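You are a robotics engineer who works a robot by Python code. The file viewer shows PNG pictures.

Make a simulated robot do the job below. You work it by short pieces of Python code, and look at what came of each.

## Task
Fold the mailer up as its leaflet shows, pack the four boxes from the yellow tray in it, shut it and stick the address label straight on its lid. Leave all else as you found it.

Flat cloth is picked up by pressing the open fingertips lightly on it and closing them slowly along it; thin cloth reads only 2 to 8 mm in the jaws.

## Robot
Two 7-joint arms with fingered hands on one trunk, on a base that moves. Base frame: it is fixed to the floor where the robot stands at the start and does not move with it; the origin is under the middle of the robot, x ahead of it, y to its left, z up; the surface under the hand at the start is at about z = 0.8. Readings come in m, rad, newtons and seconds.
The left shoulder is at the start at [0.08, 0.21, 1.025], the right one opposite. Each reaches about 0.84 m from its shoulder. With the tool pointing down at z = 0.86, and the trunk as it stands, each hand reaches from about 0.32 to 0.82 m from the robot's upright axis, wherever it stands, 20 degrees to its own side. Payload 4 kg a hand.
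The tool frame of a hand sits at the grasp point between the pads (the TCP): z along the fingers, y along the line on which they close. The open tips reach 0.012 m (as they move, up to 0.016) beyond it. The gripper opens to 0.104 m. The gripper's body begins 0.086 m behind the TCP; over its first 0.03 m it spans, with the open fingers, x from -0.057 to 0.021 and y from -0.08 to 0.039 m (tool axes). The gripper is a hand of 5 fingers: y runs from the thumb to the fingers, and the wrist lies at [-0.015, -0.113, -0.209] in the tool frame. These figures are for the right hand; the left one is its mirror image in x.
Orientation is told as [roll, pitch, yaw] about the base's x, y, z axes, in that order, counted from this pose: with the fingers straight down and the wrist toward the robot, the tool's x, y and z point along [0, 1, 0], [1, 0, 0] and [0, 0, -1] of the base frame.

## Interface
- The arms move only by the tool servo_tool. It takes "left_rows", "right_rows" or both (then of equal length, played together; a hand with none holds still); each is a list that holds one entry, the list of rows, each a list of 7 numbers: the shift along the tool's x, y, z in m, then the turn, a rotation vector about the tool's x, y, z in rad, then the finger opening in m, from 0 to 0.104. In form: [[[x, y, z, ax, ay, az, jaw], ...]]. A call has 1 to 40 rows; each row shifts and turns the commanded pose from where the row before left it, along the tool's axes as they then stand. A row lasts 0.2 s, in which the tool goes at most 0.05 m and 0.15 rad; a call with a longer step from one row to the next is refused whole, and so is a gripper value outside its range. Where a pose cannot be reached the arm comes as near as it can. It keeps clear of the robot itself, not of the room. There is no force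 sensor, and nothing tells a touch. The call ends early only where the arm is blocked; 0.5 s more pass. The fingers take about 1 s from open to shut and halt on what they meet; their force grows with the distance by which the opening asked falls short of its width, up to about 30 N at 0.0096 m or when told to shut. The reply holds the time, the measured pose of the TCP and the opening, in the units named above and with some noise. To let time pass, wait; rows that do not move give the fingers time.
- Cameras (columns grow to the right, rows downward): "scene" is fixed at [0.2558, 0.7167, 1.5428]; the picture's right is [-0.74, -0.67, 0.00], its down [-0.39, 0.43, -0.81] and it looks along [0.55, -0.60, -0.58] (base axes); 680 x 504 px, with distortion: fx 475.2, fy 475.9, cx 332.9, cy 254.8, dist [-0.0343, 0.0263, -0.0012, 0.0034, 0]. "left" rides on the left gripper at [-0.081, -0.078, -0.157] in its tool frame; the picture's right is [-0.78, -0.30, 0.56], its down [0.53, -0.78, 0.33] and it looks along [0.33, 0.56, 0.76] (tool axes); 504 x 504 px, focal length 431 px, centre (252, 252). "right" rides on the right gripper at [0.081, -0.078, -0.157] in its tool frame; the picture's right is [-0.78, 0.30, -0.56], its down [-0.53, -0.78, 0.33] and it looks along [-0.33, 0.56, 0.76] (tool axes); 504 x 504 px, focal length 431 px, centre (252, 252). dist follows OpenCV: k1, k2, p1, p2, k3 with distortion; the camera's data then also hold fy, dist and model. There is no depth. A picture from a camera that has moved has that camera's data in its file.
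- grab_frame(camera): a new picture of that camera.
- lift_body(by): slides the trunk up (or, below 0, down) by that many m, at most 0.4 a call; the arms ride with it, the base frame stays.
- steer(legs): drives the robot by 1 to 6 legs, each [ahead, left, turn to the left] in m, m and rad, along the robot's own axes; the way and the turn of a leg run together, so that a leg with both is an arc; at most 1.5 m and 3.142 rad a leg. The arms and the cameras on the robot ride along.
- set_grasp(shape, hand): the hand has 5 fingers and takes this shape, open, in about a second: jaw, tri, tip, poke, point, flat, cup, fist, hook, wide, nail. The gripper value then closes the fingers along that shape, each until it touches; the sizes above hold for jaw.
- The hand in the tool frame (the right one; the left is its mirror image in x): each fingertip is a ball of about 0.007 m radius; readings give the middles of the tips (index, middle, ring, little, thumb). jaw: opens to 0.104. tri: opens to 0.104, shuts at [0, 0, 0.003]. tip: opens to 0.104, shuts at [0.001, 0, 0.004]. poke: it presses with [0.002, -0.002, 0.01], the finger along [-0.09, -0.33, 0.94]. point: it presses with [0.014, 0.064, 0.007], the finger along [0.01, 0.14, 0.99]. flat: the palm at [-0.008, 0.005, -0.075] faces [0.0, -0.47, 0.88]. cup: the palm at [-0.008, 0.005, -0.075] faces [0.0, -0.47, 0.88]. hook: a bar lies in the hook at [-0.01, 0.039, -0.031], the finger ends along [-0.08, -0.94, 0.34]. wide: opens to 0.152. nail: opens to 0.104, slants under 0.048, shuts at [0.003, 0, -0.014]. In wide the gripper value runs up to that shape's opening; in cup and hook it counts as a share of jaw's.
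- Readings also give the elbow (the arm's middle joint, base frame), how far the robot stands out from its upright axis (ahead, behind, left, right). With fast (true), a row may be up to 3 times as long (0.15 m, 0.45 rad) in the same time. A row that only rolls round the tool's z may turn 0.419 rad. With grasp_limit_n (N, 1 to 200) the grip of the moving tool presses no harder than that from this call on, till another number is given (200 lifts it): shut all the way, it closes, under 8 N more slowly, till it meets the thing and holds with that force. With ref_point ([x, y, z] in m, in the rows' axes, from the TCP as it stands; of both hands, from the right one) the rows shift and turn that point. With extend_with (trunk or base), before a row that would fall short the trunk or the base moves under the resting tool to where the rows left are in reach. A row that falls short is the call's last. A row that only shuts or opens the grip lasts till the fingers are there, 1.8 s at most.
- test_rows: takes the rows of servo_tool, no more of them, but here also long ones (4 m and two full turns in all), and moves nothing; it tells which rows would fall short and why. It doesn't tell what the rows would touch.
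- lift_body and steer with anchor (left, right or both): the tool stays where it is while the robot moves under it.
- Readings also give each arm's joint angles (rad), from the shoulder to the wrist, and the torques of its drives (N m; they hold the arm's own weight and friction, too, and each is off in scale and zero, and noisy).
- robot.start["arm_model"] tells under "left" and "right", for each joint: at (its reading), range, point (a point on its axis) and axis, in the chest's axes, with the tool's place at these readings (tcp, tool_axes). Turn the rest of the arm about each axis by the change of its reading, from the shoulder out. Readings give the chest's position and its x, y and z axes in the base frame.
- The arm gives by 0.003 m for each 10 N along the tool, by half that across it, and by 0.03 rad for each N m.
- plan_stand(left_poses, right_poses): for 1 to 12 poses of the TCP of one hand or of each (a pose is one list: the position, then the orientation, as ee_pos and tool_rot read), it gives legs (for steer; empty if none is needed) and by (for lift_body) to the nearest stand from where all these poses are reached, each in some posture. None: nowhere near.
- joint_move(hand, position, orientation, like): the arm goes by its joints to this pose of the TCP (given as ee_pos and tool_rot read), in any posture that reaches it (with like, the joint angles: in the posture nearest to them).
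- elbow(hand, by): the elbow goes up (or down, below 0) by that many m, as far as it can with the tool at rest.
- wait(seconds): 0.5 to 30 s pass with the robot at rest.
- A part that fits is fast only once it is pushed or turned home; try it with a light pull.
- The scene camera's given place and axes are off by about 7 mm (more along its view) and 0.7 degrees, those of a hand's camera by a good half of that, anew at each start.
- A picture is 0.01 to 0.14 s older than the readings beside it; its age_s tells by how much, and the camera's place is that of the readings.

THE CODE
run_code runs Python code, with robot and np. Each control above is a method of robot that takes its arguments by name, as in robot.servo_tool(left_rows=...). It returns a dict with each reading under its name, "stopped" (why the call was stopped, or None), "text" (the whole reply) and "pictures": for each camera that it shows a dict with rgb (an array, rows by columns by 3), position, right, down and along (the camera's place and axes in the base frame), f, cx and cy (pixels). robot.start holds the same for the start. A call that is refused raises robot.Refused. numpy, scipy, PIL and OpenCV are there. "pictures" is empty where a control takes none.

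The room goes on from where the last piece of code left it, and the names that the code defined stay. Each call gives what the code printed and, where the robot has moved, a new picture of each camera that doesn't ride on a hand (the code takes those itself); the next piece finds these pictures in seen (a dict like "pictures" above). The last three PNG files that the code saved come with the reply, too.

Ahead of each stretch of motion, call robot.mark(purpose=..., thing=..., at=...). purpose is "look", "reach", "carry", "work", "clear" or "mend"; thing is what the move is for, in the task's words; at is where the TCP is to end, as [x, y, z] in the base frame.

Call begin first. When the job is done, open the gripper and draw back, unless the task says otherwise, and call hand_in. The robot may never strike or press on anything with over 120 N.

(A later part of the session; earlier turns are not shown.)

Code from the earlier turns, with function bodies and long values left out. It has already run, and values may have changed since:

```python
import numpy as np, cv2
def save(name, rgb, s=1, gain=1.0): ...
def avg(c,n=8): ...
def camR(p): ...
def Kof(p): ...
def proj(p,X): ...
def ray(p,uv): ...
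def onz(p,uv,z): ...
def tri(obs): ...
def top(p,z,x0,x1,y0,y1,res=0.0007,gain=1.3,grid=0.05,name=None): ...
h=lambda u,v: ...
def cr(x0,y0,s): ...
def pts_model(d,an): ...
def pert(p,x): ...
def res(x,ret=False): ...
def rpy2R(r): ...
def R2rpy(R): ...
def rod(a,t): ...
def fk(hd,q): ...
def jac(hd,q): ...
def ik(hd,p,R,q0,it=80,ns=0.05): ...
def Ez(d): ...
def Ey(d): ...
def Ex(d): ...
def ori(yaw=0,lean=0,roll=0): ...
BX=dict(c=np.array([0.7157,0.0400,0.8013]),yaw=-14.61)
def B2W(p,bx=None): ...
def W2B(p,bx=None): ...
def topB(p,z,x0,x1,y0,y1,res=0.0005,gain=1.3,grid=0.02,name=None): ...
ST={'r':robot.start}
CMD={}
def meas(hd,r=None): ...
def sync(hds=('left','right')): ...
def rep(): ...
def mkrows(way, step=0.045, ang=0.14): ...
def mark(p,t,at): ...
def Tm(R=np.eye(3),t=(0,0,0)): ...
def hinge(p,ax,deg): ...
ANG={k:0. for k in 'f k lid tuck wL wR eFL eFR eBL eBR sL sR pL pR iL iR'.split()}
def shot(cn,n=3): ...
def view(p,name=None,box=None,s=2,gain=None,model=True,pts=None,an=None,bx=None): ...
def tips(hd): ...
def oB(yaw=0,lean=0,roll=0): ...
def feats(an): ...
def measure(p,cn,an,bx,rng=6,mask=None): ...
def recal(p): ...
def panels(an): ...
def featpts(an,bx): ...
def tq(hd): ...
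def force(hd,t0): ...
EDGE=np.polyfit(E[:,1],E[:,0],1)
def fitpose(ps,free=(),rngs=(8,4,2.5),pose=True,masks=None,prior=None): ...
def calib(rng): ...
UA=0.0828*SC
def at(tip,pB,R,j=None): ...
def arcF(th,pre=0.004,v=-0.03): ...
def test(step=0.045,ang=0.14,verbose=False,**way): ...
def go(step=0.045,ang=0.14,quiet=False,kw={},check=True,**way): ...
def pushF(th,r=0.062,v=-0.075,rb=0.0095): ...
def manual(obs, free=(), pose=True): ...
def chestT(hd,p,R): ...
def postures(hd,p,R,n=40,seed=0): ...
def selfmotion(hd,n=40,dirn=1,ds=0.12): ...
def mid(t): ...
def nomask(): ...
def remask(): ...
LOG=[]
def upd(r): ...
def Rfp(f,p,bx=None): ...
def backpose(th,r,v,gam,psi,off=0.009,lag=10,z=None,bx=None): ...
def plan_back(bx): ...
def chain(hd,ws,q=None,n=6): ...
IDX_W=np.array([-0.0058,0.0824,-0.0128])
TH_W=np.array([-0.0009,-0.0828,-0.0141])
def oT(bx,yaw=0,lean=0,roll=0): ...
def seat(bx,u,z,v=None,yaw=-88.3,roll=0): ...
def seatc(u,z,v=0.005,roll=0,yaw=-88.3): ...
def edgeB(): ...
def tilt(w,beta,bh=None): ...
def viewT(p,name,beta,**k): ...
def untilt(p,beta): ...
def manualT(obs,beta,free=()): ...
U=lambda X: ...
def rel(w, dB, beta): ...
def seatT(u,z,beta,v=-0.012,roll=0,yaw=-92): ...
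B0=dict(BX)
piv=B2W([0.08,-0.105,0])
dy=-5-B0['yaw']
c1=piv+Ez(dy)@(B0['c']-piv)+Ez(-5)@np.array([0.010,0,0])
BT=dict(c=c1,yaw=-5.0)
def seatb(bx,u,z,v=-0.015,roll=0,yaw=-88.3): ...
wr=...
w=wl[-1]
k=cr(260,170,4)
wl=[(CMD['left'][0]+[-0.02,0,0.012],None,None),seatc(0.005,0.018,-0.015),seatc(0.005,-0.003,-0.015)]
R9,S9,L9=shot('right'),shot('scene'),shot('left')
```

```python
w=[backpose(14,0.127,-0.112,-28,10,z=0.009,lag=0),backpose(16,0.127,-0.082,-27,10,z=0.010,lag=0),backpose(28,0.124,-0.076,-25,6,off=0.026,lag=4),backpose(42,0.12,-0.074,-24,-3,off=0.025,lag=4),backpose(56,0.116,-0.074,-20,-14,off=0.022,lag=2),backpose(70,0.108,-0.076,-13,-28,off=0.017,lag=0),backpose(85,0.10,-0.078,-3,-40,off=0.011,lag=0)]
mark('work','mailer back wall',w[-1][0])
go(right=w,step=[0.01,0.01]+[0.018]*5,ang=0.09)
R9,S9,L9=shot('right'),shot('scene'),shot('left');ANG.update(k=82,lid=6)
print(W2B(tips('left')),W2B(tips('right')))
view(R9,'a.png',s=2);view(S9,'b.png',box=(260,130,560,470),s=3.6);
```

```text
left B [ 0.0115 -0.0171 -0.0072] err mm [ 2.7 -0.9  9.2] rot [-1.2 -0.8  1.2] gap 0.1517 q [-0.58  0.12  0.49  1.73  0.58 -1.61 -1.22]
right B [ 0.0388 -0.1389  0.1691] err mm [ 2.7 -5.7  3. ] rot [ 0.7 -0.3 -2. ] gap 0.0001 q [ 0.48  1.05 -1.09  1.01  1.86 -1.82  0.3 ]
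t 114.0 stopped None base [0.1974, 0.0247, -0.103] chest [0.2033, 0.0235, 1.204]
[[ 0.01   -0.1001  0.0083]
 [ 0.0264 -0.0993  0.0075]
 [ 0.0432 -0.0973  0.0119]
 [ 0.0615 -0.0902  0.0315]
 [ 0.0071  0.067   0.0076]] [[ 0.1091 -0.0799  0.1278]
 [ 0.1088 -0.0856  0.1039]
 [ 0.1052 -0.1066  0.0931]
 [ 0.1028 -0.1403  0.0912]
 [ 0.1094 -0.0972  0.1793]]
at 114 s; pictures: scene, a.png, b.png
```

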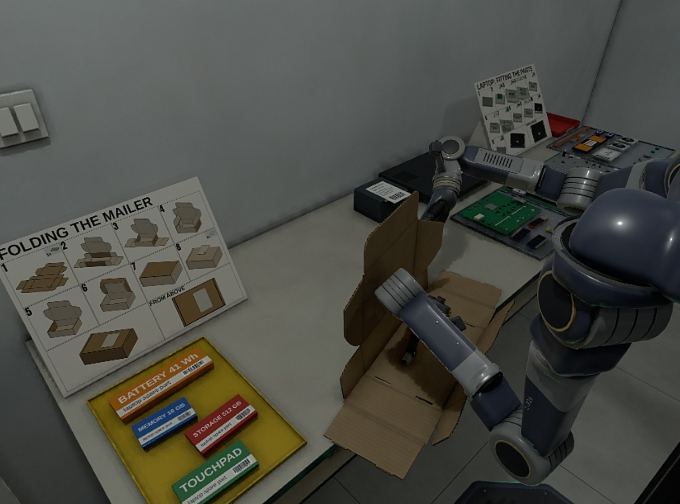

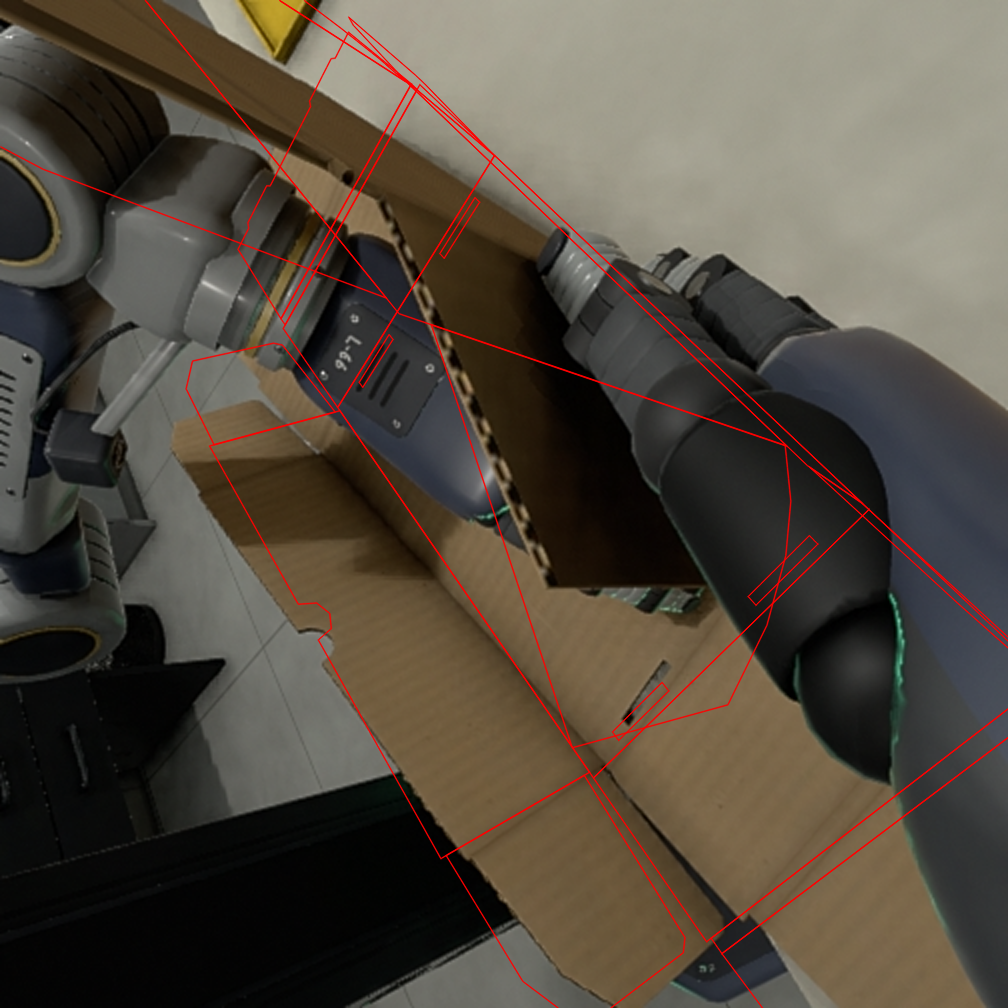

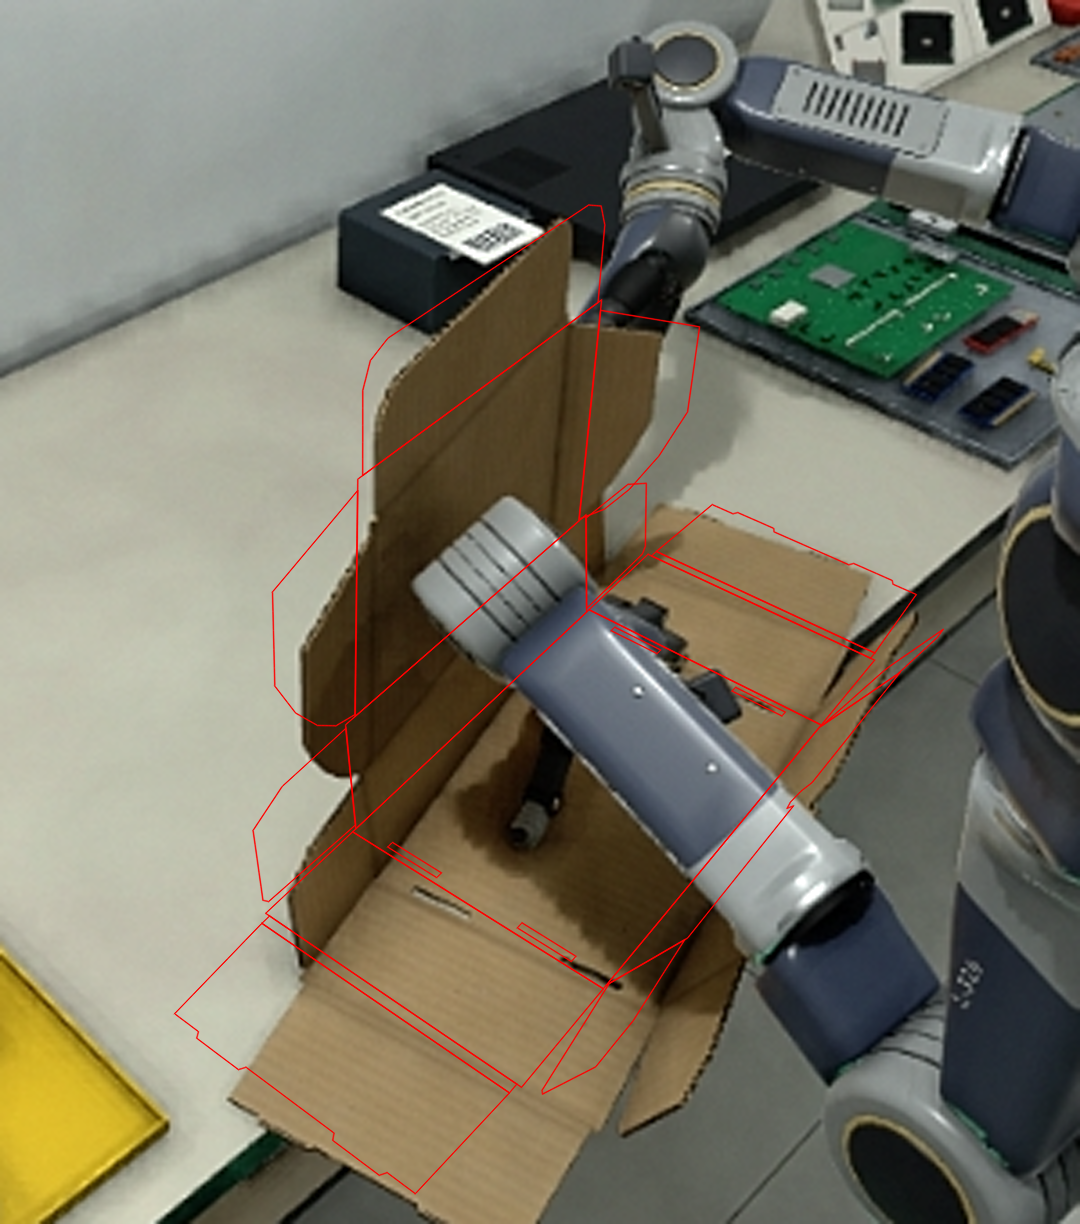

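```python
k=cr(260,130,3.6);ANG.update(k=82,lid=3,wR=55)
manual([(S9,'iL',(.0765,.2845),k(229,1099)),(S9,'iR',(.0765,-.2845),k(663,504)),(S9,'iR',(-.0765,-.2845),k(870,577)),(S9,'wL',(.29,.183),k(301,648)),(S9,'wR',(.29,-.183),k(661,335)),(S9,'base',(.0608,.1212),k(414,889)),(S9,'base',(-.0608,.1212),k(622,988)),(S9,'lid',(.1595,.116),k(359,776)),(R9,'wR',(.29,-.183),h(550,583)),(R9,'lid',(.32,-.116),h(352,172))],free=('k','lid','wR'))
fitpose([S9,L9],free=('f','k','lid','wR','eBR','eBL','tuck'),rngs=(6,4,3))
print(W2B(tips('left')),W2B(tips('right')),edgeB());print(ST['r']['right_fingertips'],tq('right'),LOG[-2]['right_joint torques']);print(ST['r']['text'][-600:])
view(R9,'a.png',s=2,gain=2);view(S9,'b.png',box=(260,130,560,490),s=3.4);view(L9,'c.png');
```

```text
manual {'c': array([0.5651, 0.0631, 0.8022]), 'yaw': np.float64(9.617214029960872)} {'k': 77.7, 'lid': 10.5, 'wR': 36.5} [ 0.6 -0.3 -0.8 -0.   0.7 -0.1 -1.   0.3 -0.7 -0.2  0.3  0.4 -0.1 -0.   1.5 -4.  -0.3 -0.7 -0.1  0.5]
fit [456, 85] {'c': array([0.5663, 0.0611, 0.8022]), 'yaw': np.float64(9.669853513606911)} {'f': 62.4, 'k': 80.2, 'lid': 7.8, 'wR': 35.6, 'eBR': -1.5, 'eBL': -0.7, 'tuck': -3.3} rms 0.67
[[ 0.0049 -0.1097  0.0083]
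 [ 0.0212 -0.1113  0.0075]
 [ 0.0382 -0.1119  0.0119]
 [ 0.0573 -0.1075  0.0315]
 [ 0.0266  0.0559  0.0076]] [[ 0.1059 -0.1043  0.1278]
 [ 0.1047 -0.1099  0.1039]
 [ 0.0982 -0.1301  0.0931]
 [ 0.0908 -0.1632  0.0912]
 [ 0.1037 -0.1215  0.1793]] [[-0.0111  0.0616 -0.0022]
 [-0.0617 -0.1326 -0.0022]]
[[0.0113, 0.0968, -0.025], [-0.0108, 0.1069, -0.0211], [-0.0326, 0.0979, -0.0243], [-0.0556, 0.076, -0.0362], [0.0401, 0.0558, -0.0459]] [-6.23 11.29  1.32  5.53  1.36 -0.18 -0.19] [-0.28, 13.41, 2.28, 4.84, 0.97, -0.65, -0.01]
9, -0.0211], [-0.0326, 0.0979, -0.0243], [-0.0556, 0.076, -0.0362], [0.0401, 0.0558, -0.0459]]
right_joint angles: [0.483, 1.049, -1.093, 1.011, 1.861, -1.819, 0.305]
right_joint torques: [-6.23, 11.29, 1.32, 5.53, 1.36, -0.18, -0.19]
right_elbow: [0.4627, -0.3478, 1.0467]
right joints allow a turn about the tool's z of: [1.396, -1.047]
trunk travel left (down, up): [-0.579, 0.261]
robot x, y, heading: [0.1974, 0.0247, -0.103]
stands out: [0.627, 0.27, 0.297, 0.421]
chest position: [0.2033, 0.0235, 1.204]
chest axes: [[0.9949, -0.1011, -0.0014], [0.1011, 0.9949, 0.0018], [0.0012, -0.002, 1.0]]
at 114 s; pictures: a.png, b.png, c.png
```

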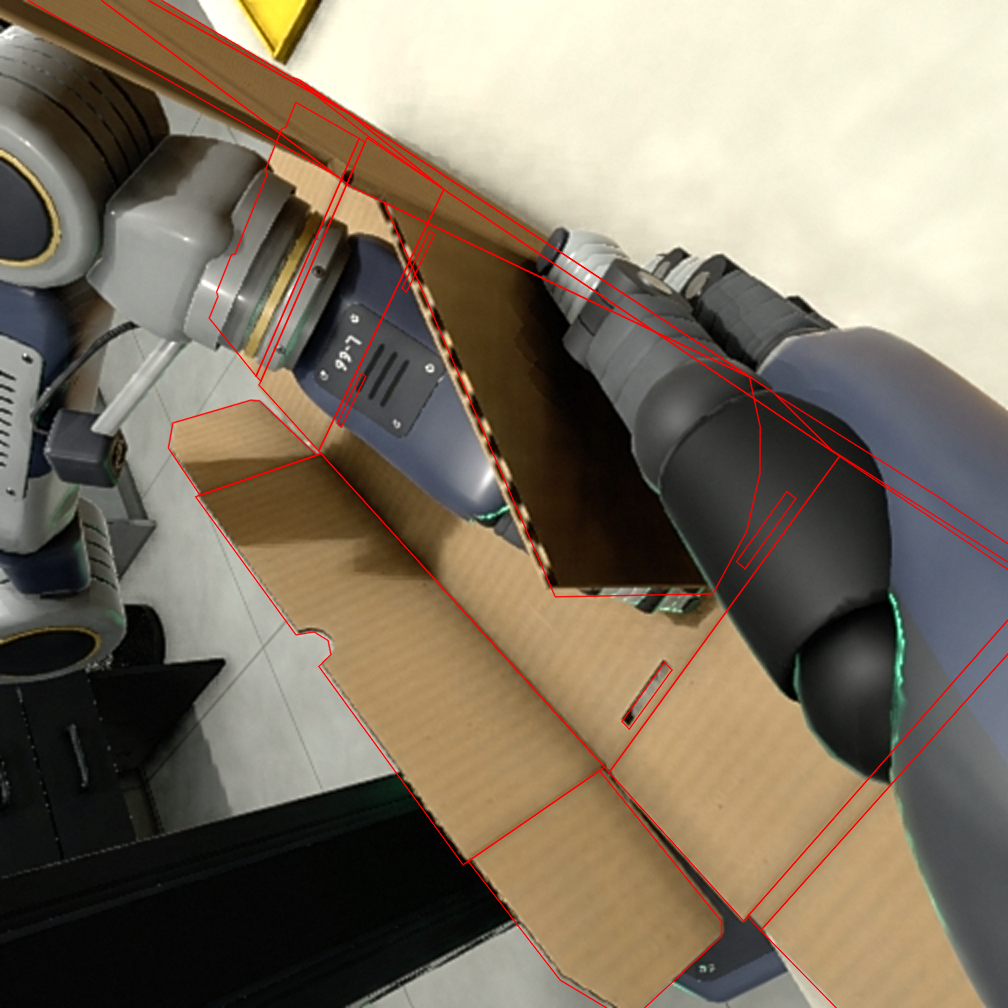

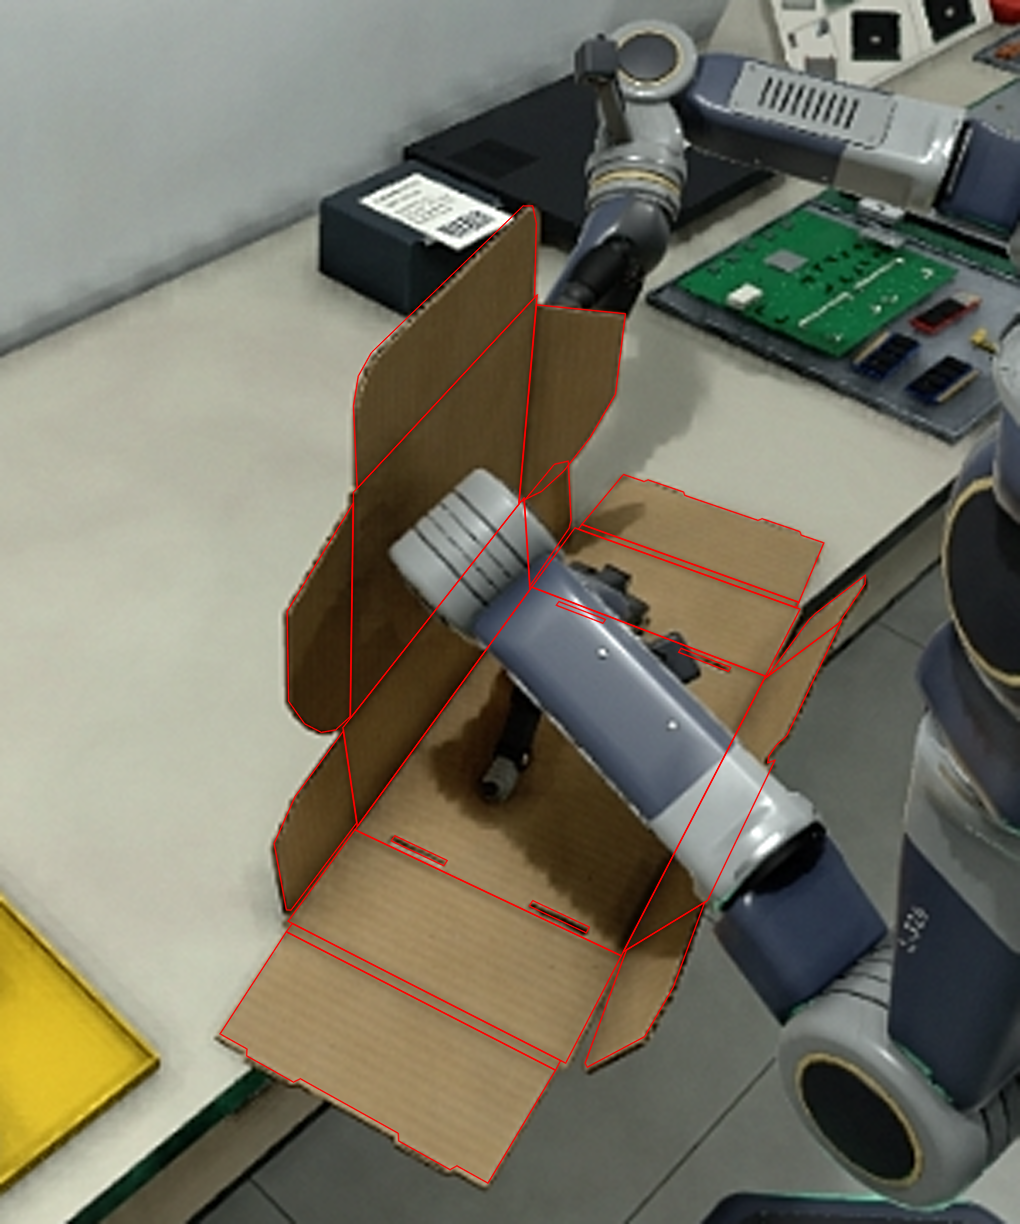

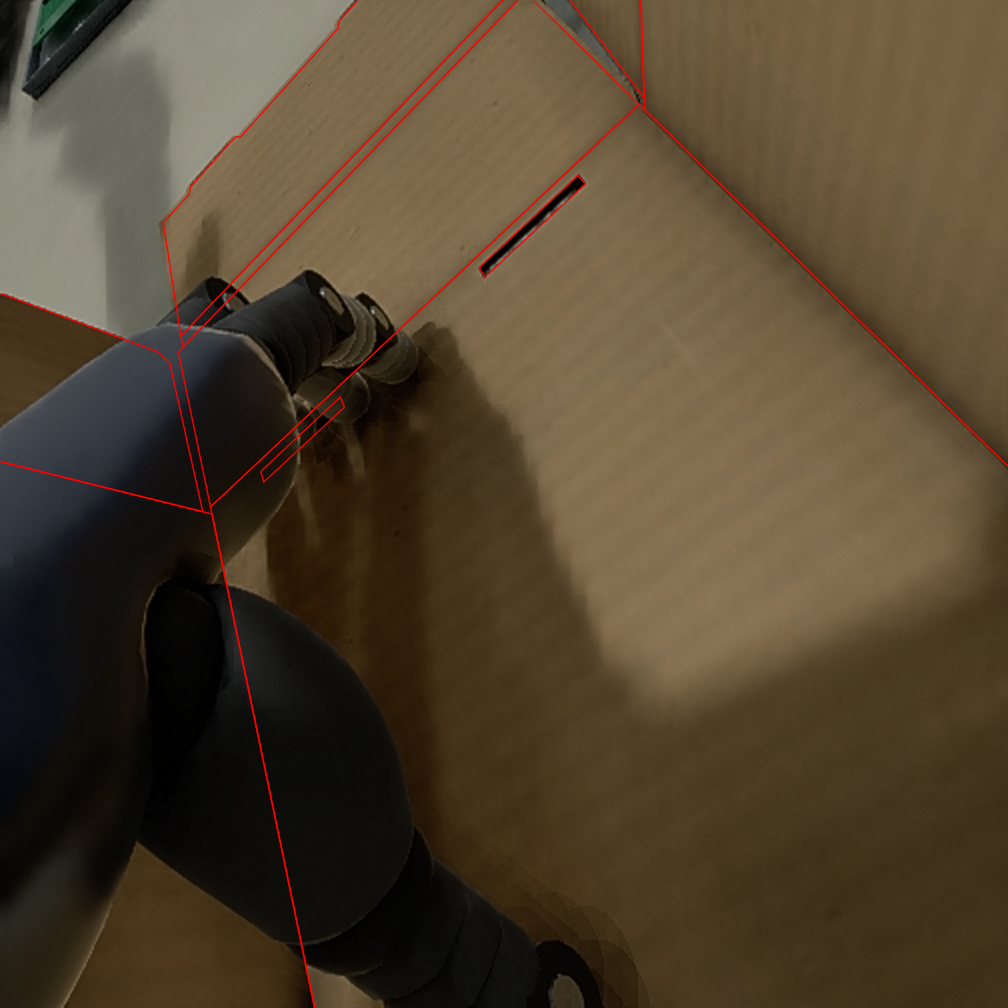

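```python
import inspect
S=shot('scene');Rr=shot('right');Ll=shot('left')
view(S,'s.png')
view(Rr,'r.png')
view(Ll,'l.png')
rep()
print(BX,ANG)
```

```text
left B [ 0.0186 -0.0278 -0.0072] err mm [ 2.6 -1.2  9.2] rot [-1.2 -0.8  1.2] gap 0.1517 q [-0.58  0.12  0.49  1.73  0.58 -1.61 -1.22]
right B [ 0.0277 -0.1523  0.1691] err mm [ 1.8 -6.   3. ] rot [ 0.7 -0.3 -2. ] gap 0.0001 q [ 0.48  1.05 -1.09  1.01  1.86 -1.82  0.3 ]
t 114.0 stopped None base [0.1974, 0.0247, -0.103] chest [0.2033, 0.0235, 1.204]
{'c': array([0.5663, 0.0611, 0.8022]), 'yaw': np.float64(9.669853513606911)} {'f': np.float64(62.43626446566225), 'k': np.float64(80.18169014849207), 'lid': np.float64(7.770572722881658), 'tuck': np.float64(-3.259276537927051), 'wL': 0.0, 'wR': np.float64(35.59738236623801), 'eFL': np.float64(-6.021535018944239), 'eFR': -6, 'eBL': np.float64(-0.665571241386157), 'eBR': np.float64(-1.461663594103597), 'sL': 0, 'sR': 0, 'pL': 0.0, 'pR': 0.0, 'iL': 0.0, 'iR': 0.0}
at 114 s; pictures: s.png, r.png, l.png
```

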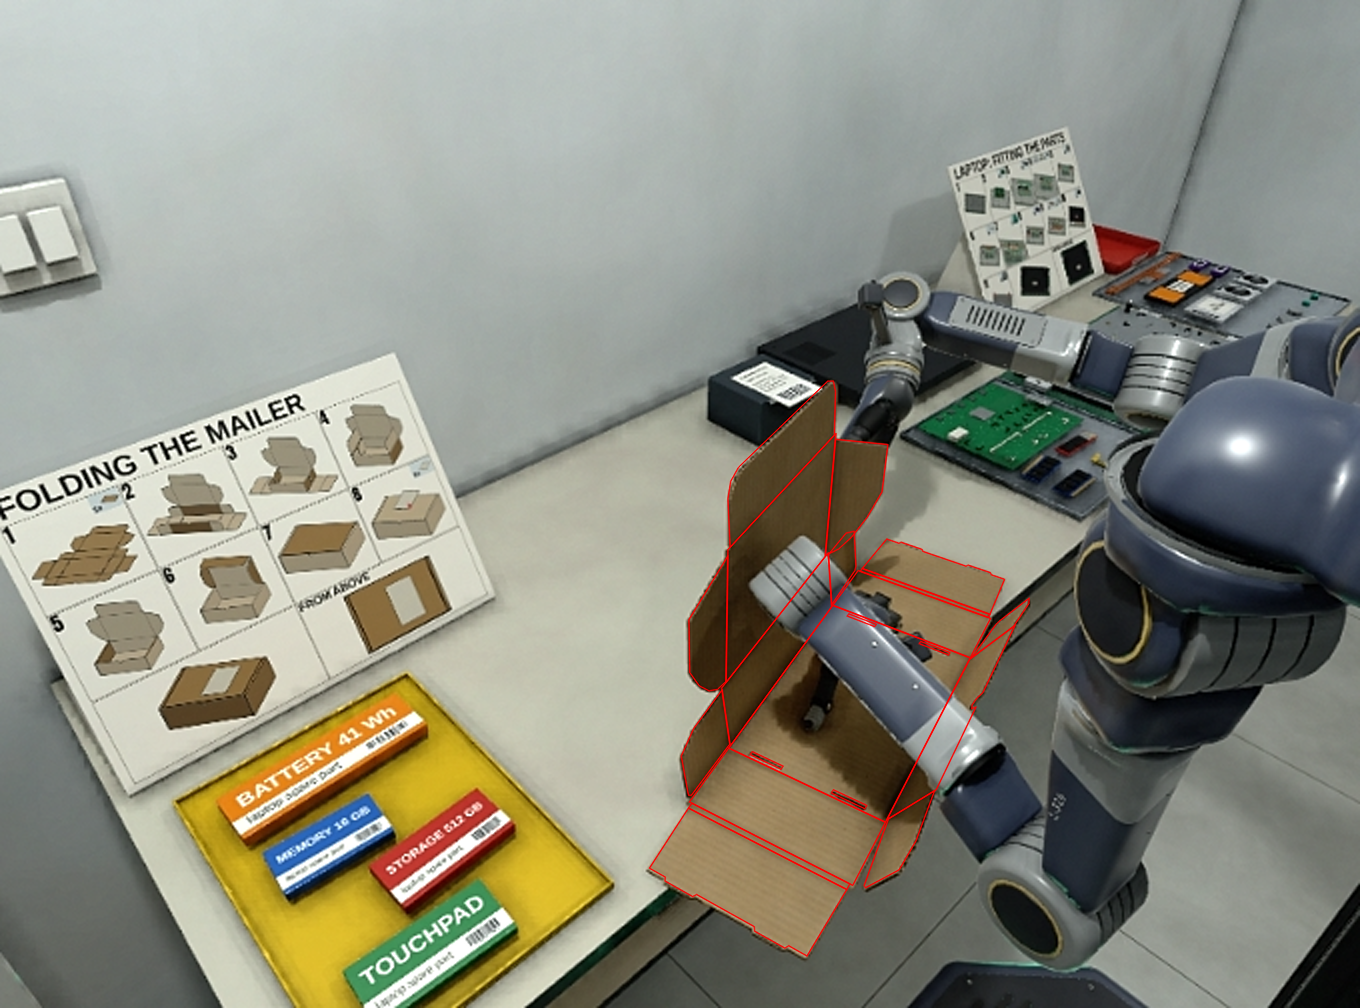

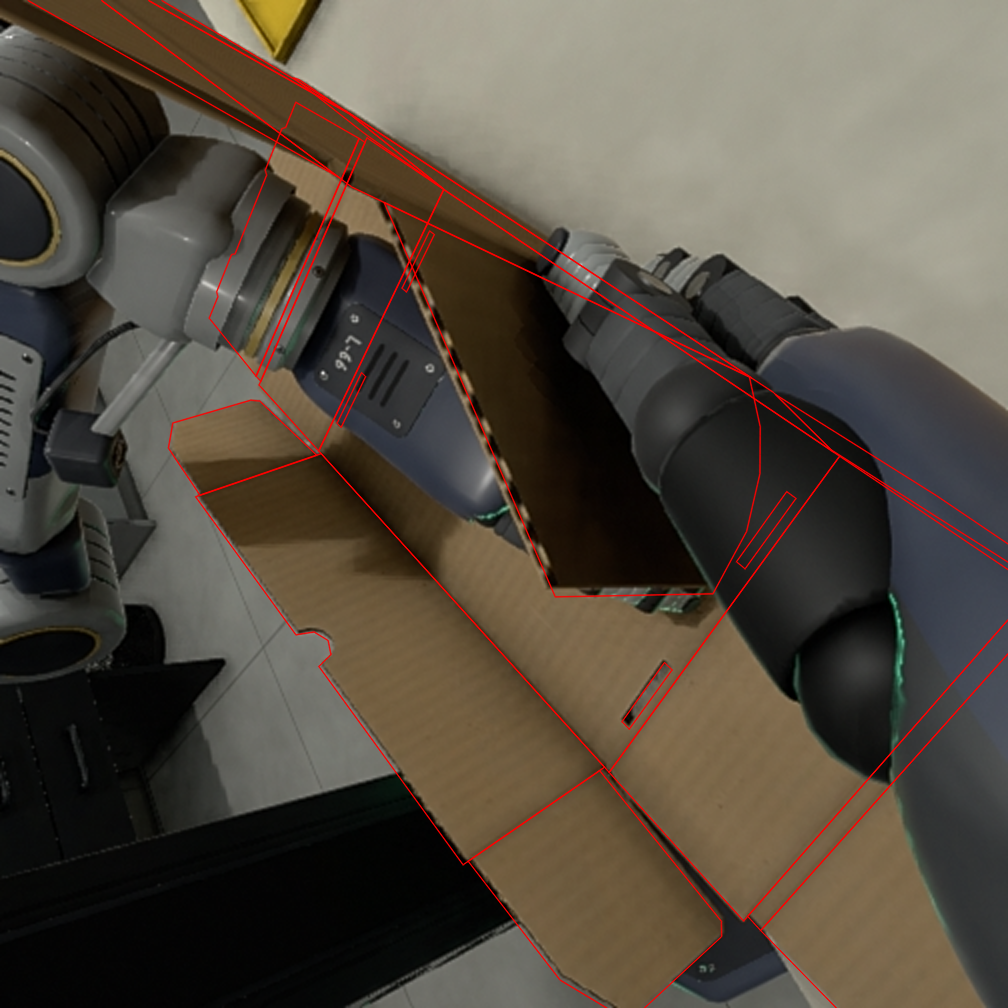

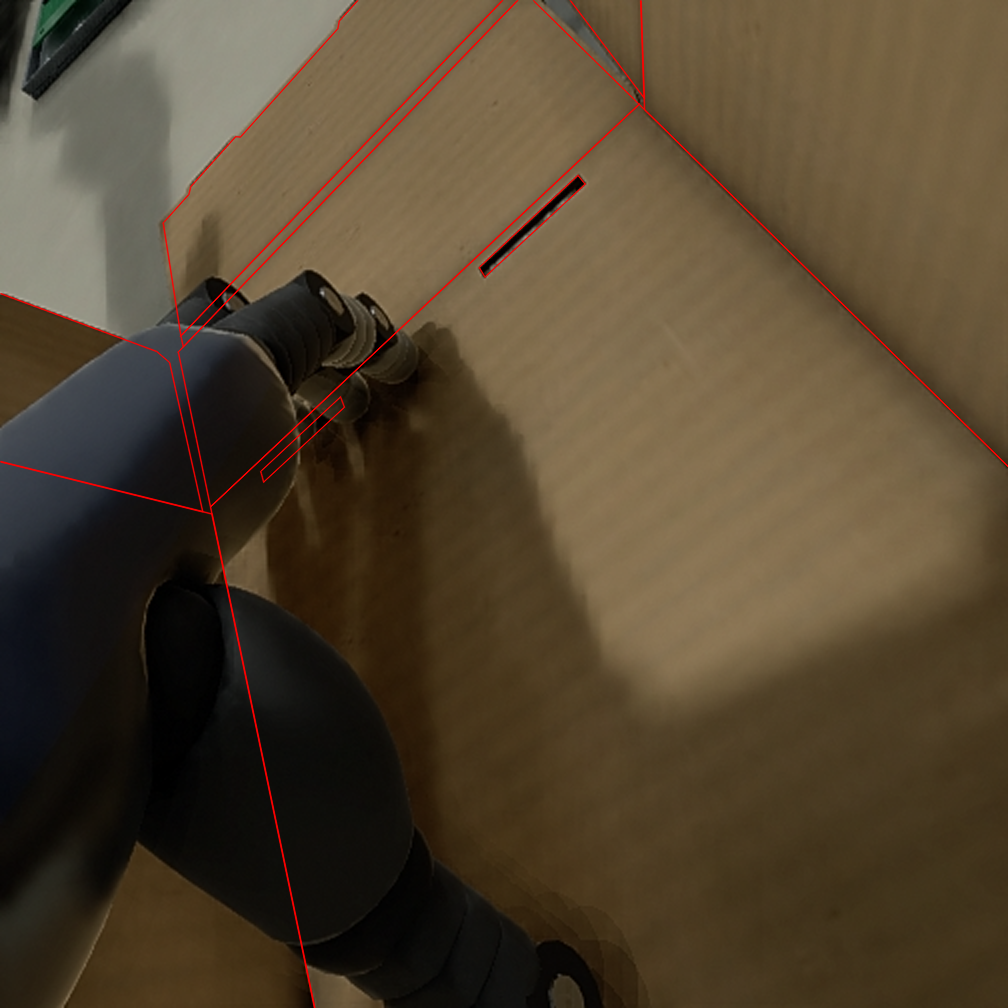

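```python
import time
r=ST['r']
print([k for k in r.keys()])
print(r['text'][:3000])
print(tips('right'));print(tips('left'))
view(Rr,'r.png',box=(240,80,440,240),s=5,gain=1.6,model=True)
view(S,'s.png',box=(340,130,520,330),s=5,gain=1.4,model=False)
pn=panels(ANG)
print(type(pn))
try:
    for k_,v_ in pn.items(): print(k_,np.round(np.array(v_),4).tolist())
except Exception as e: print(e,pn)
print(robot.start['arm_model']['right'])
```

```text
05,  0.    , -0.9854,  0.0687],
       [ 0.    ,  1.    ,  0.    ,  0.    ],
       [ 0.9854,  0.    ,  0.1705, -0.0816],
       [ 0.    ,  0.    ,  0.    ,  1.    ]]), 'lid': array([[ 0.0357,  0.    , -0.9994,  0.0902],
       [ 0.    ,  1.    ,  0.    ,  0.    ],
       [ 0.9994,  0.    ,  0.0357, -0.0838],
       [ 0.    ,  0.    ,  0.    ,  1.    ]]), 'tuck': array([[ 0.0925,  0.    , -0.9957,  0.072 ],
       [ 0.    ,  1.    ,  0.    ,  0.    ],
       [ 0.9957,  0.    ,  0.0925, -0.0827],
       [ 0.    ,  0.    ,  0.    ,  1.    ]]), 'wL': array([[ 0.0357,  0.    , -0.9994,  0.0902],
       [ 0.    ,  1.    ,  0.    ,  0.    ],
       [ 0.9994,  0.    ,  0.0357, -0.0838],
       [ 0.    ,  0.    ,  0.    ,  1.    ]]), 'eFL': array([[ 0.4627, -0.093 ,  0.8816, -0.0329],
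       [ 0.    ,  0.9945,  0.1049,  0.0007],
       [-0.8865, -0.0485,  0.4602, -0.0674],
       [ 0.    ,  0.    ,  0.    ,  1.    ]]), 'eBL': array([[ 0.1705,  0.0114, -0.9853,  0.0673],
       [ 0.    ,  0.9999,  0.0116,  0.    ],
       [ 0.9854, -0.002 ,  0.1705, -0.0813],
       [ 0.    ,  0.    ,  0.    ,  1.    ]]), 'sL': array([[1., 0., 0., 0.],
       [0., 1., 0., 0.],
       [0., 0., 1., 0.],
       [0., 0., 0., 1.]]), 'pL': array([[1., 0., 0., 0.],
       [0., 1., 0., 0.],
       [0., 0., 1., 0.],
       [0., 0., 0., 1.]]), 'iL': array([[1., 0., 0., 0.],
       [0., 1., 0., 0.],
       [0., 0., 1., 0.],
       [0., 0., 0., 1.]]), 'slot-1L': array([[1., 0., 0., 0.],
       [0., 1., 0., 0.],
       [0., 0., 1., 0.],
       [0., 0., 0., 1.]]), 'slot1L': array([[1., 0., 0., 0.],
       [0., 1., 0., 0.],
       [0., 0., 1., 0.],
       [0., 0., 0., 1.]]), 'wR': array([[ 0.0357,  0.5817, -0.8126,  0.1577],
       [ 0.    ,  0.8131,  0.5821, -0.0217],
       [ 0.9994, -0.0208,  0.0291, -0.0862],
       [ 0.    ,  0.    ,  0.    ,  1.    ]]), 'eFR': array([[ 0.4627,  0.0927,  0.8816, -0.0329],
       [ 0.    ,  0.9945, -0.1045, -0.0007],
       [-0.8865,  0.0484,  0.4602, -0.0674],
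       [ 0.    ,  0.    ,  0.    ,  1.    ]]), 'eBR': array([[ 0.1705, -0.0251, -0.985 ,  0.0656],
       [ 0.    ,  0.9997, -0.0255, -0.    ],
       [ 0.9854,  0.0043,  0.1705, -0.081 ],
       [ 0.    ,  0.    ,  0.    ,  1.    ]]), 'sR': array([[1., 0., 0., 0.],
       [0., 1., 0., 0.],
       [0., 0., 1., 0.],
       [0., 0., 0., 1.]]), 'pR': array([[1., 0., 0., 0.],
       [0., 1., 0., 0.],
       [0., 0., 1., 0.],
       [0., 0., 0., 1.]]), 'iR': array([[1., 0., 0., 0.],
       [0., 1., 0., 0.],
       [0., 0., 1., 0.],
       [0., 0., 0., 1.]]), 'slot-1R': array([[1., 0., 0., 0.],
       [0., 1., 0., 0.],
       [0., 0., 1., 0.],
       [0., 0., 0., 1.]]), 'slot1R': array([[1., 0., 0., 0.],
       [0., 1., 0., 0.],
       [0., 0., 1., 0.],
       [0., 0., 0., 1.]])}, 'f': array([[-0.0817, -0.1229,  0.    ],
       [-0.1168, -0.1229,  0.0671],
       [-0.1168, -0.0109,  0.0671],
       [-0.1131, -0.0079,  0.0601],
       [-0.1117,  0.    ,  0.0575],
       [-0.1131,  0.0079,  0.0601],
       [-0.1168,  0.0109,  0.0671],
       [-0.1168,  0.1229,  0.0671],
       [-0.0817,  0.1229,  0.    ]]), 'k': array([[ 0.0817, -0.1229,  0.    ],
       [ 0.0946, -0.1229,  0.0746],
       [ 0.0946,  0.1229,  0.0746],
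       [ 0.0817,  0.1229,  0.    ]]), 'lid': array([[ 0.0946, -0.1145,  0.0746],
       [ 0.1003, -0.1145,  0.2329],
       [ 0.1003,  0.1145,  0.2329],
       [ 0.0946,  0.1145,  0.0746]]), 'tuck': array([[ 0.1003, -0.1105,  0.2329],
       [ 0.1049, -0.1105,  0.282 ],
       [ 0.1061, -0.1046,  0.2958],
       [ 0.1067, -0.0908,  0.3017],
       [ 0.1067,  0.0908,  0.3017],
       [ 0.1061,  0.1046,  0.2958],
       [ 0.1049,  0.1105,  0.282 ],
       [ 0.1003,  0.1105,  0.2329]]), 'wL': array([[0.0947, 0.1145, 0.0761],
       [0.0948, 0.1313, 0.08  ],
       [0.0952, 0.1471, 0.0919],
       [0.096 , 0.1648, 0.1136],
       [0.0971, 0.1806, 0.1431],
       [0.0992, 0.1806, 0.2033],
       [0.1   , 0.1145, 0.226 ]]), 'eFL': array([[-0.0831,  0.1229,  0.0026],
       [-0.0899,  0.196 , -0.0009],
       [-0.0922,  0.1999,  0.0025],
       [-0.1155,  0.1999,  0.0472],
       [-0.1189,  0.1754,  0.0593],
       [-0.1156,  0.1229,  0.0649]]), 'eBL': array([[0.0822, 0.1229, 0.0029],
       [0.0831, 0.1964, 0.0028],
       [0.0838, 0.2004, 0.0068],
       [0.0924, 0.2004, 0.0564],
       [0.0942, 0.1757, 0.0687],
       [0.0942, 0.1229, 0.0722]]), 'sL': array([[-0.0817,  0.1258,  0.    ],
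       [-0.0817,  0.2018,  0.    ],
       [ 0.0817,  0.2018,  0.    ],
       [ 0.0817,  0.1258,  0.    ]]), 'pL': array([[-0.079 ,  0.2018,  0.    ],
       [-0.079 ,  0.2083,  0.    ],
       [ 0.079 ,  0.2083,  0.    ],
       [ 0.079 ,  0.2018,  0.    ]]), 'iL': array([[-0.079 ,  0.2083,  0.    ],
       [-0.0755,  0.2808,  0.    ],
       [-0.0592,  0.2808,  0.    ],
       [-0.0572,  0.2843,  0.    ],
       [-0.0296,  0.2843,  0.    ],
       [-0.0276,  0.2808,  0.    ],
       [ 0.0276,  0.2808,  0.    ],
       [ 0.0296,  0.2843,  0.    ],
       [ 0.0572,  0.2843,  0.    ],
       [ 0.0592,  0.2808,  0.    ],
       [ 0.0755,  0.2808,  0.    ],
       [ 0.079 ,  0.2083,  0.    ]]), 'slot-1L': array([[-0.0264,  0.1175,  0.    ],
       [-0.06  ,  0.1175,  0.    ],
       [-0.06  ,  0.1219,  0.    ],
       [-0.0264,  0.1219,  0.    ]]), 'slot1L': array([[0.0264, 0.1175, 0.    ],
       [0.06  , 0.1175, 0.    ],
       [0.06  , 0.1219, 0.    ],
       [0.0264, 0.1219, 0.    ]]), 'wR': array([[ 0.0947, -0.1145,  0.0761],
       [ 0.0851, -0.1281,  0.0804],
       [ 0.0763, -0.141 ,  0.0925],
       [ 0.0667, -0.1554,  0.1146],
       [ 0.0586, -0.1683,  0.1445],
       [ 0.0608, -0.1683,  0.2047],
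       [ 0.1   , -0.1145,  0.226 ]]), 'eFR': array([[-0.0831, -0.1229,  0.0026],
       [-0.0899, -0.196 , -0.0009],
       [-0.0922, -0.1999,  0.0026],
       [-0.1155, -0.1999,  0.0472],
       [-0.1189, -0.1754,  0.0593],
       [-0.1156, -0.1229,  0.0649]]), 'eBR': array([[ 0.0822, -0.1229,  0.0029],
       [ 0.0841, -0.1964,  0.0026],
       [ 0.0849, -0.2003,  0.0067],
       [ 0.0935, -0.2003,  0.0563],
       [ 0.095 , -0.1757,  0.0685],
       [ 0.0942, -0.1229,  0.0722]]), 'sR': array([[-0.0817, -0.1258,  0.    ],
       [-0.0817, -0.2018,  0.    ],
       [ 0.0817, -0.2018,  0.    ],
       [ 0.0817, -0.1258,  0.    ]]), 'pR': array([[-0.079 , -0.2018,  0.    ],
       [-0.079 , -0.2083,  0.    ],
       [ 0.079 , -0.2083,  0.    ],
       [ 0.079 , -0.2018,  0.    ]]), 'iR': array([[-0.079 , -0.2083,  0.    ],
       [-0.0755, -0.2808,  0.    ],
       [-0.0592, -0.2808,  0.    ],
       [-0.0572, -0.2843,  0.    ],
       [-0.0296, -0.2843,  0.    ],
       [-0.0276, -0.2808,  0.    ],
       [ 0.0276, -0.2808,  0.    ],
       [ 0.0296, -0.2843,  0.    ],
       [ 0.0572, -0.2843,  0.    ],
       [ 0.0592, -0.2808,  0.    ],
       [ 0.0755, -0.2808,  0.    ],
       [ 0.079 , -0.2083,  0.    ]]), 'slot-1R': array([[-0.0264, -0.1175,  0.    ],
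       [-0.06  , -0.1175,  0.    ],
       [-0.06  , -0.1219,  0.    ],
       [-0.0264, -0.1219,  0.    ]]), 'slot1R': array([[ 0.0264, -0.1175,  0.    ],
       [ 0.06  , -0.1175,  0.    ],
       [ 0.06  , -0.1219,  0.    ],
       [ 0.0264, -0.1219,  0.    ]])}
{'at': [0.96831, 1.68197, -0.49951, 1.36485, 1.1774, -2.01428, 0.19757], 'range': [[-1.8675, 1.8675], [-1.15192, 2.16421], [-2.56563, 2.56563], [0.03491, 2.56563], [-2.86234, 2.86234], [-2.00713, 2.00713], [-3.00197, 3.00197]], 'point': [[0.0768, -0.2083, 0.0706], [0.077, -0.2084, 0.0006], [0.1277, -0.2821, 0.0109], [0.2392, -0.4611, 0.0173], [0.2722, -0.4265, 0.1029], [0.363, -0.3901, 0.282], [0.4054, -0.3902, 0.2263]], 'axis': [[0.0029, -0.0016, -1.0], [-0.8239, -0.5667, -0.0015], [0.5629, -0.8187, 0.1138], [-0.7547, -0.4529, 0.4746], [0.445, 0.1782, 0.8776], [0.1559, -0.9805, 0.12], [0.6056, -0.0011, -0.7958]], 'slides': [False, False, False, False, False, False, False], 'tcp': [0.4775, -0.3754, 0.0733], 'tool_axes': [[0.0002, 1.0, -0.0012], [1.0, -0.0002, 0.0047], [0.0047, -0.0012, -1.0]]}
at 114 s; pictures: r.png, s.png
```

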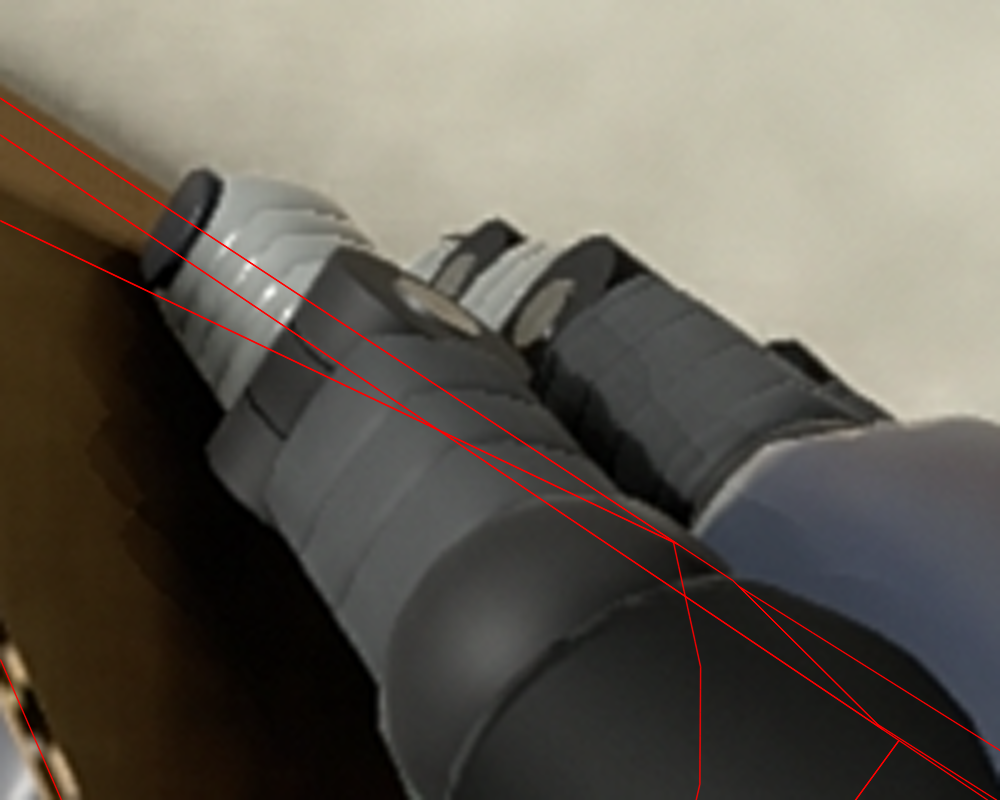

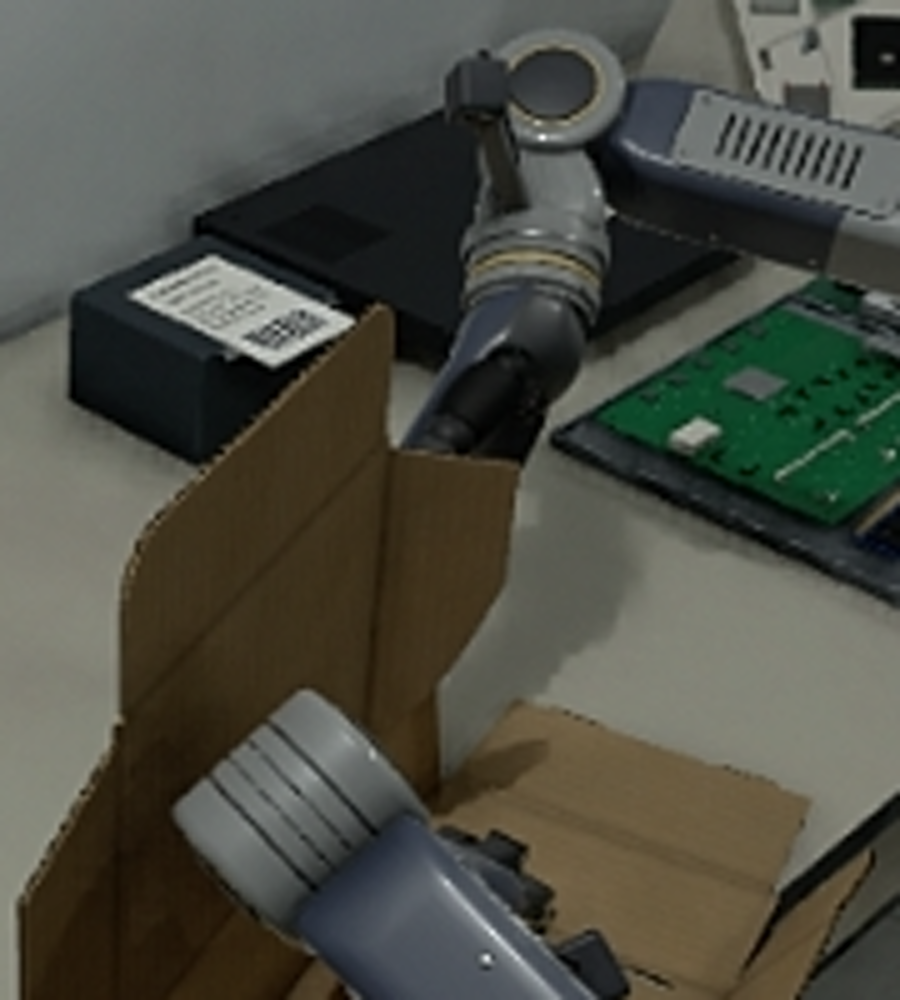

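```python
r=ST['r']
print([k_ for k_ in r.keys()])
print(np.round(tips('right'),4));print(np.round(tips('left'),4))
def RB(bx=None):
    bx=bx or BX
    return rod(np.array([0,0,np.radians(bx['yaw'])])) if True else None
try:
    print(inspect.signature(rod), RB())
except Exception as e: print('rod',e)
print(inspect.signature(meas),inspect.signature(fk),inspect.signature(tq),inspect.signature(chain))
print(meas('left'))
print(CMD)
print(tq('left'),tq('right'))
```

```text
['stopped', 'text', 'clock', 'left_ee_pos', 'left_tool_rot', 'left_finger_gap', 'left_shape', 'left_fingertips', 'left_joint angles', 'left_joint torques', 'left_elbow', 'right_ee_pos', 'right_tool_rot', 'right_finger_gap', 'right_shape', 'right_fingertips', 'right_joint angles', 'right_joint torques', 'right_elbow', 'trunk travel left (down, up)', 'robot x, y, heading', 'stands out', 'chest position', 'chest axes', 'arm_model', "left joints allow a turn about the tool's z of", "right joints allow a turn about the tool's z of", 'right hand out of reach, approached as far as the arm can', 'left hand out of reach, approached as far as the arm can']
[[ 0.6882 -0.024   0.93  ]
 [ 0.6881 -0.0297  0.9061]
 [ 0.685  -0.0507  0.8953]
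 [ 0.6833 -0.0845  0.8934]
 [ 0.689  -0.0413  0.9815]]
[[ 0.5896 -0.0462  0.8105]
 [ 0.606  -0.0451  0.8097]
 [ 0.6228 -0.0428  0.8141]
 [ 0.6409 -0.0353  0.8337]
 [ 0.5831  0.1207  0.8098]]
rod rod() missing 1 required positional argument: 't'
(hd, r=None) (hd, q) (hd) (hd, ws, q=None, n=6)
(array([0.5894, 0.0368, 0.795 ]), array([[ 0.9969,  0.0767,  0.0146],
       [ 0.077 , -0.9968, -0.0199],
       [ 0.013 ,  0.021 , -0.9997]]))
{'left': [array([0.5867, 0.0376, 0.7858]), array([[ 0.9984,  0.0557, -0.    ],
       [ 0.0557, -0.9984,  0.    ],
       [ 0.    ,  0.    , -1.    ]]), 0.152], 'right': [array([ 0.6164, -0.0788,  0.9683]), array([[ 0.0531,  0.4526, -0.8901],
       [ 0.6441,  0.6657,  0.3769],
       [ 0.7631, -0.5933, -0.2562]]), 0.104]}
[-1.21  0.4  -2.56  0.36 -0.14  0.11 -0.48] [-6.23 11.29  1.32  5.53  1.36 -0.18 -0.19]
at 114 s; pictures: none, as the robot has not moved
```

```python
from scipy.spatial.transform import Rotation as Ro
def RV(v): return Ro.from_rotvec(np.array(v,float)).as_matrix()
def RBm(bx=None):
    bx=bx or BX
    return RV([0,0,np.radians(bx['yaw'])])
def rotW(pose,pt,ax,deg,shift=(0,0,0),j=None):
    ax=np.array(ax,float);ax/=np.linalg.norm(ax)
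    Q=RV(ax*np.radians(deg))
    return (np.array(pt)+Q@(pose[0]-np.array(pt))+np.array(shift),Q@pose[1],j)
def rotB(pose,ptB,axB,deg,shiftB=(0,0,0),j=None,bx=None):
    M=RBm(bx)
    return rotW(pose,B2W(np.array(ptB,float),bx),M@np.array(axB,float),deg,M@np.array(shiftB,float),j)
def toolpts(hd):
    p,R=meas(hd); return (np.array(tips(hd))-p)@R
def inB(pose,pts,bx=None):
    return np.array([W2B(pose[0]+pose[1]@np.array(q_),bx) for q_ in np.atleast_2d(pts)])
TL=toolpts('left');TR=toolpts('right')
print(np.round(TL,4),np.round(TR,4))
tl=np.array(tips('left'))
axL=tl[4]-tl[0];axL[2]=0;axL/=np.linalg.norm(axL)
pm=meas('left')
fwdL=np.cross(axL,[0,0,1]);print(axL,fwdL)
def Lroll(deg,pre):
    return rotW(pm,tl[0],axL,-deg,shift=-fwdL*0.007*np.radians(deg)+np.array([0,0,-pre]),j=0.152)
for d_ in (0,25,48):
    q_=Lroll(d_,0)
    print(d_,np.round(inB(q_,list(TL)+[[0.015,-0.113,-0.209],[-0.081,-0.078,-0.157],[0.058,0.03,-0.1]]),3).tolist())
pr=meas('right')
print('f',np.round(RBm().T@pr[1]@np.array([0,0.88,0.47]),2),'n',np.round(RBm().T@pr[1]@np.array([0,-0.47,0.88]),2))
def Rarc(deg,dv=-0.002):
    return rotB(pr,(UA,0,0),(0,1,0),-deg,(0,dv,0),0.104)
for d_ in (0,20,42):
    q_=Rarc(d_)
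    print(d_,np.round(inB(q_,list(TR)+[[-0.015,-0.113,-0.209],[0.081,-0.078,-0.157]]),3).tolist())
print(test(left=[Lroll(16,0.009),Lroll(32,0.008),Lroll(48,0.007)],verbose=True))
print(test(right=[Rarc(d_) for d_ in (0,7,14,21,28,35,42)],verbose=True))
```

```text
[[-0.006   0.0831 -0.0138]
 [ 0.0104  0.0832 -0.0128]
 [ 0.0274  0.0823 -0.017 ]
 [ 0.0463  0.0766 -0.0365]
 [ 0.0004 -0.0838 -0.0166]] [[ 0.0113  0.0968 -0.025 ]
 [-0.0108  0.1069 -0.0211]
 [-0.0326  0.0979 -0.0243]
 [-0.0556  0.076  -0.0362]
 [ 0.0401  0.0558 -0.0459]]
[-0.0387  0.9993  0.    ] [ 0.9993  0.0387 -0.    ]
0 [[0.005, -0.11, 0.008], [0.021, -0.111, 0.007], [0.038, -0.112, 0.012], [0.057, -0.108, 0.031], [0.027, 0.056, 0.008], [0.042, 0.088, 0.2], [-0.057, 0.061, 0.147], [0.073, -0.061, 0.094]]
25 [[0.002, -0.109, 0.008], [0.017, -0.111, 0.014], [0.031, -0.111, 0.026], [0.04, -0.105, 0.051], [0.024, 0.056, 0.008], [-0.043, 0.099, 0.186], [-0.11, 0.068, 0.099], [0.028, -0.055, 0.112]]
48 [[-0.001, -0.109, 0.008], [0.011, -0.11, 0.02], [0.019, -0.109, 0.035], [0.017, -0.102, 0.062], [0.021, 0.057, 0.008], [-0.109, 0.108, 0.144], [-0.137, 0.071, 0.039], [-0.016, -0.049, 0.111]]
f [ 0.14  0.76 -0.63] n [-0.97  0.22  0.05]
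0 [[0.106, -0.106, 0.128], [0.105, -0.112, 0.104], [0.098, -0.132, 0.093], [0.091, -0.165, 0.091], [0.104, -0.123, 0.179], [0.125, -0.343, 0.277], [0.121, -0.236, 0.317]]
20 [[0.061, -0.106, 0.128], [0.068, -0.112, 0.105], [0.065, -0.132, 0.093], [0.059, -0.165, 0.089], [0.041, -0.123, 0.176], [0.028, -0.343, 0.275], [0.01, -0.236, 0.312]]
42 [[0.014, -0.106, 0.111], [0.029, -0.112, 0.093], [0.032, -0.132, 0.08], [0.027, -0.165, 0.074], [-0.022, -0.123, 0.148], [-0.071, -0.343, 0.235], [-0.101, -0.236, 0.262]]
7 rows: every row is in reach
True
7 rows: every row is in reach
True
at 114 s; pictures: scene
```

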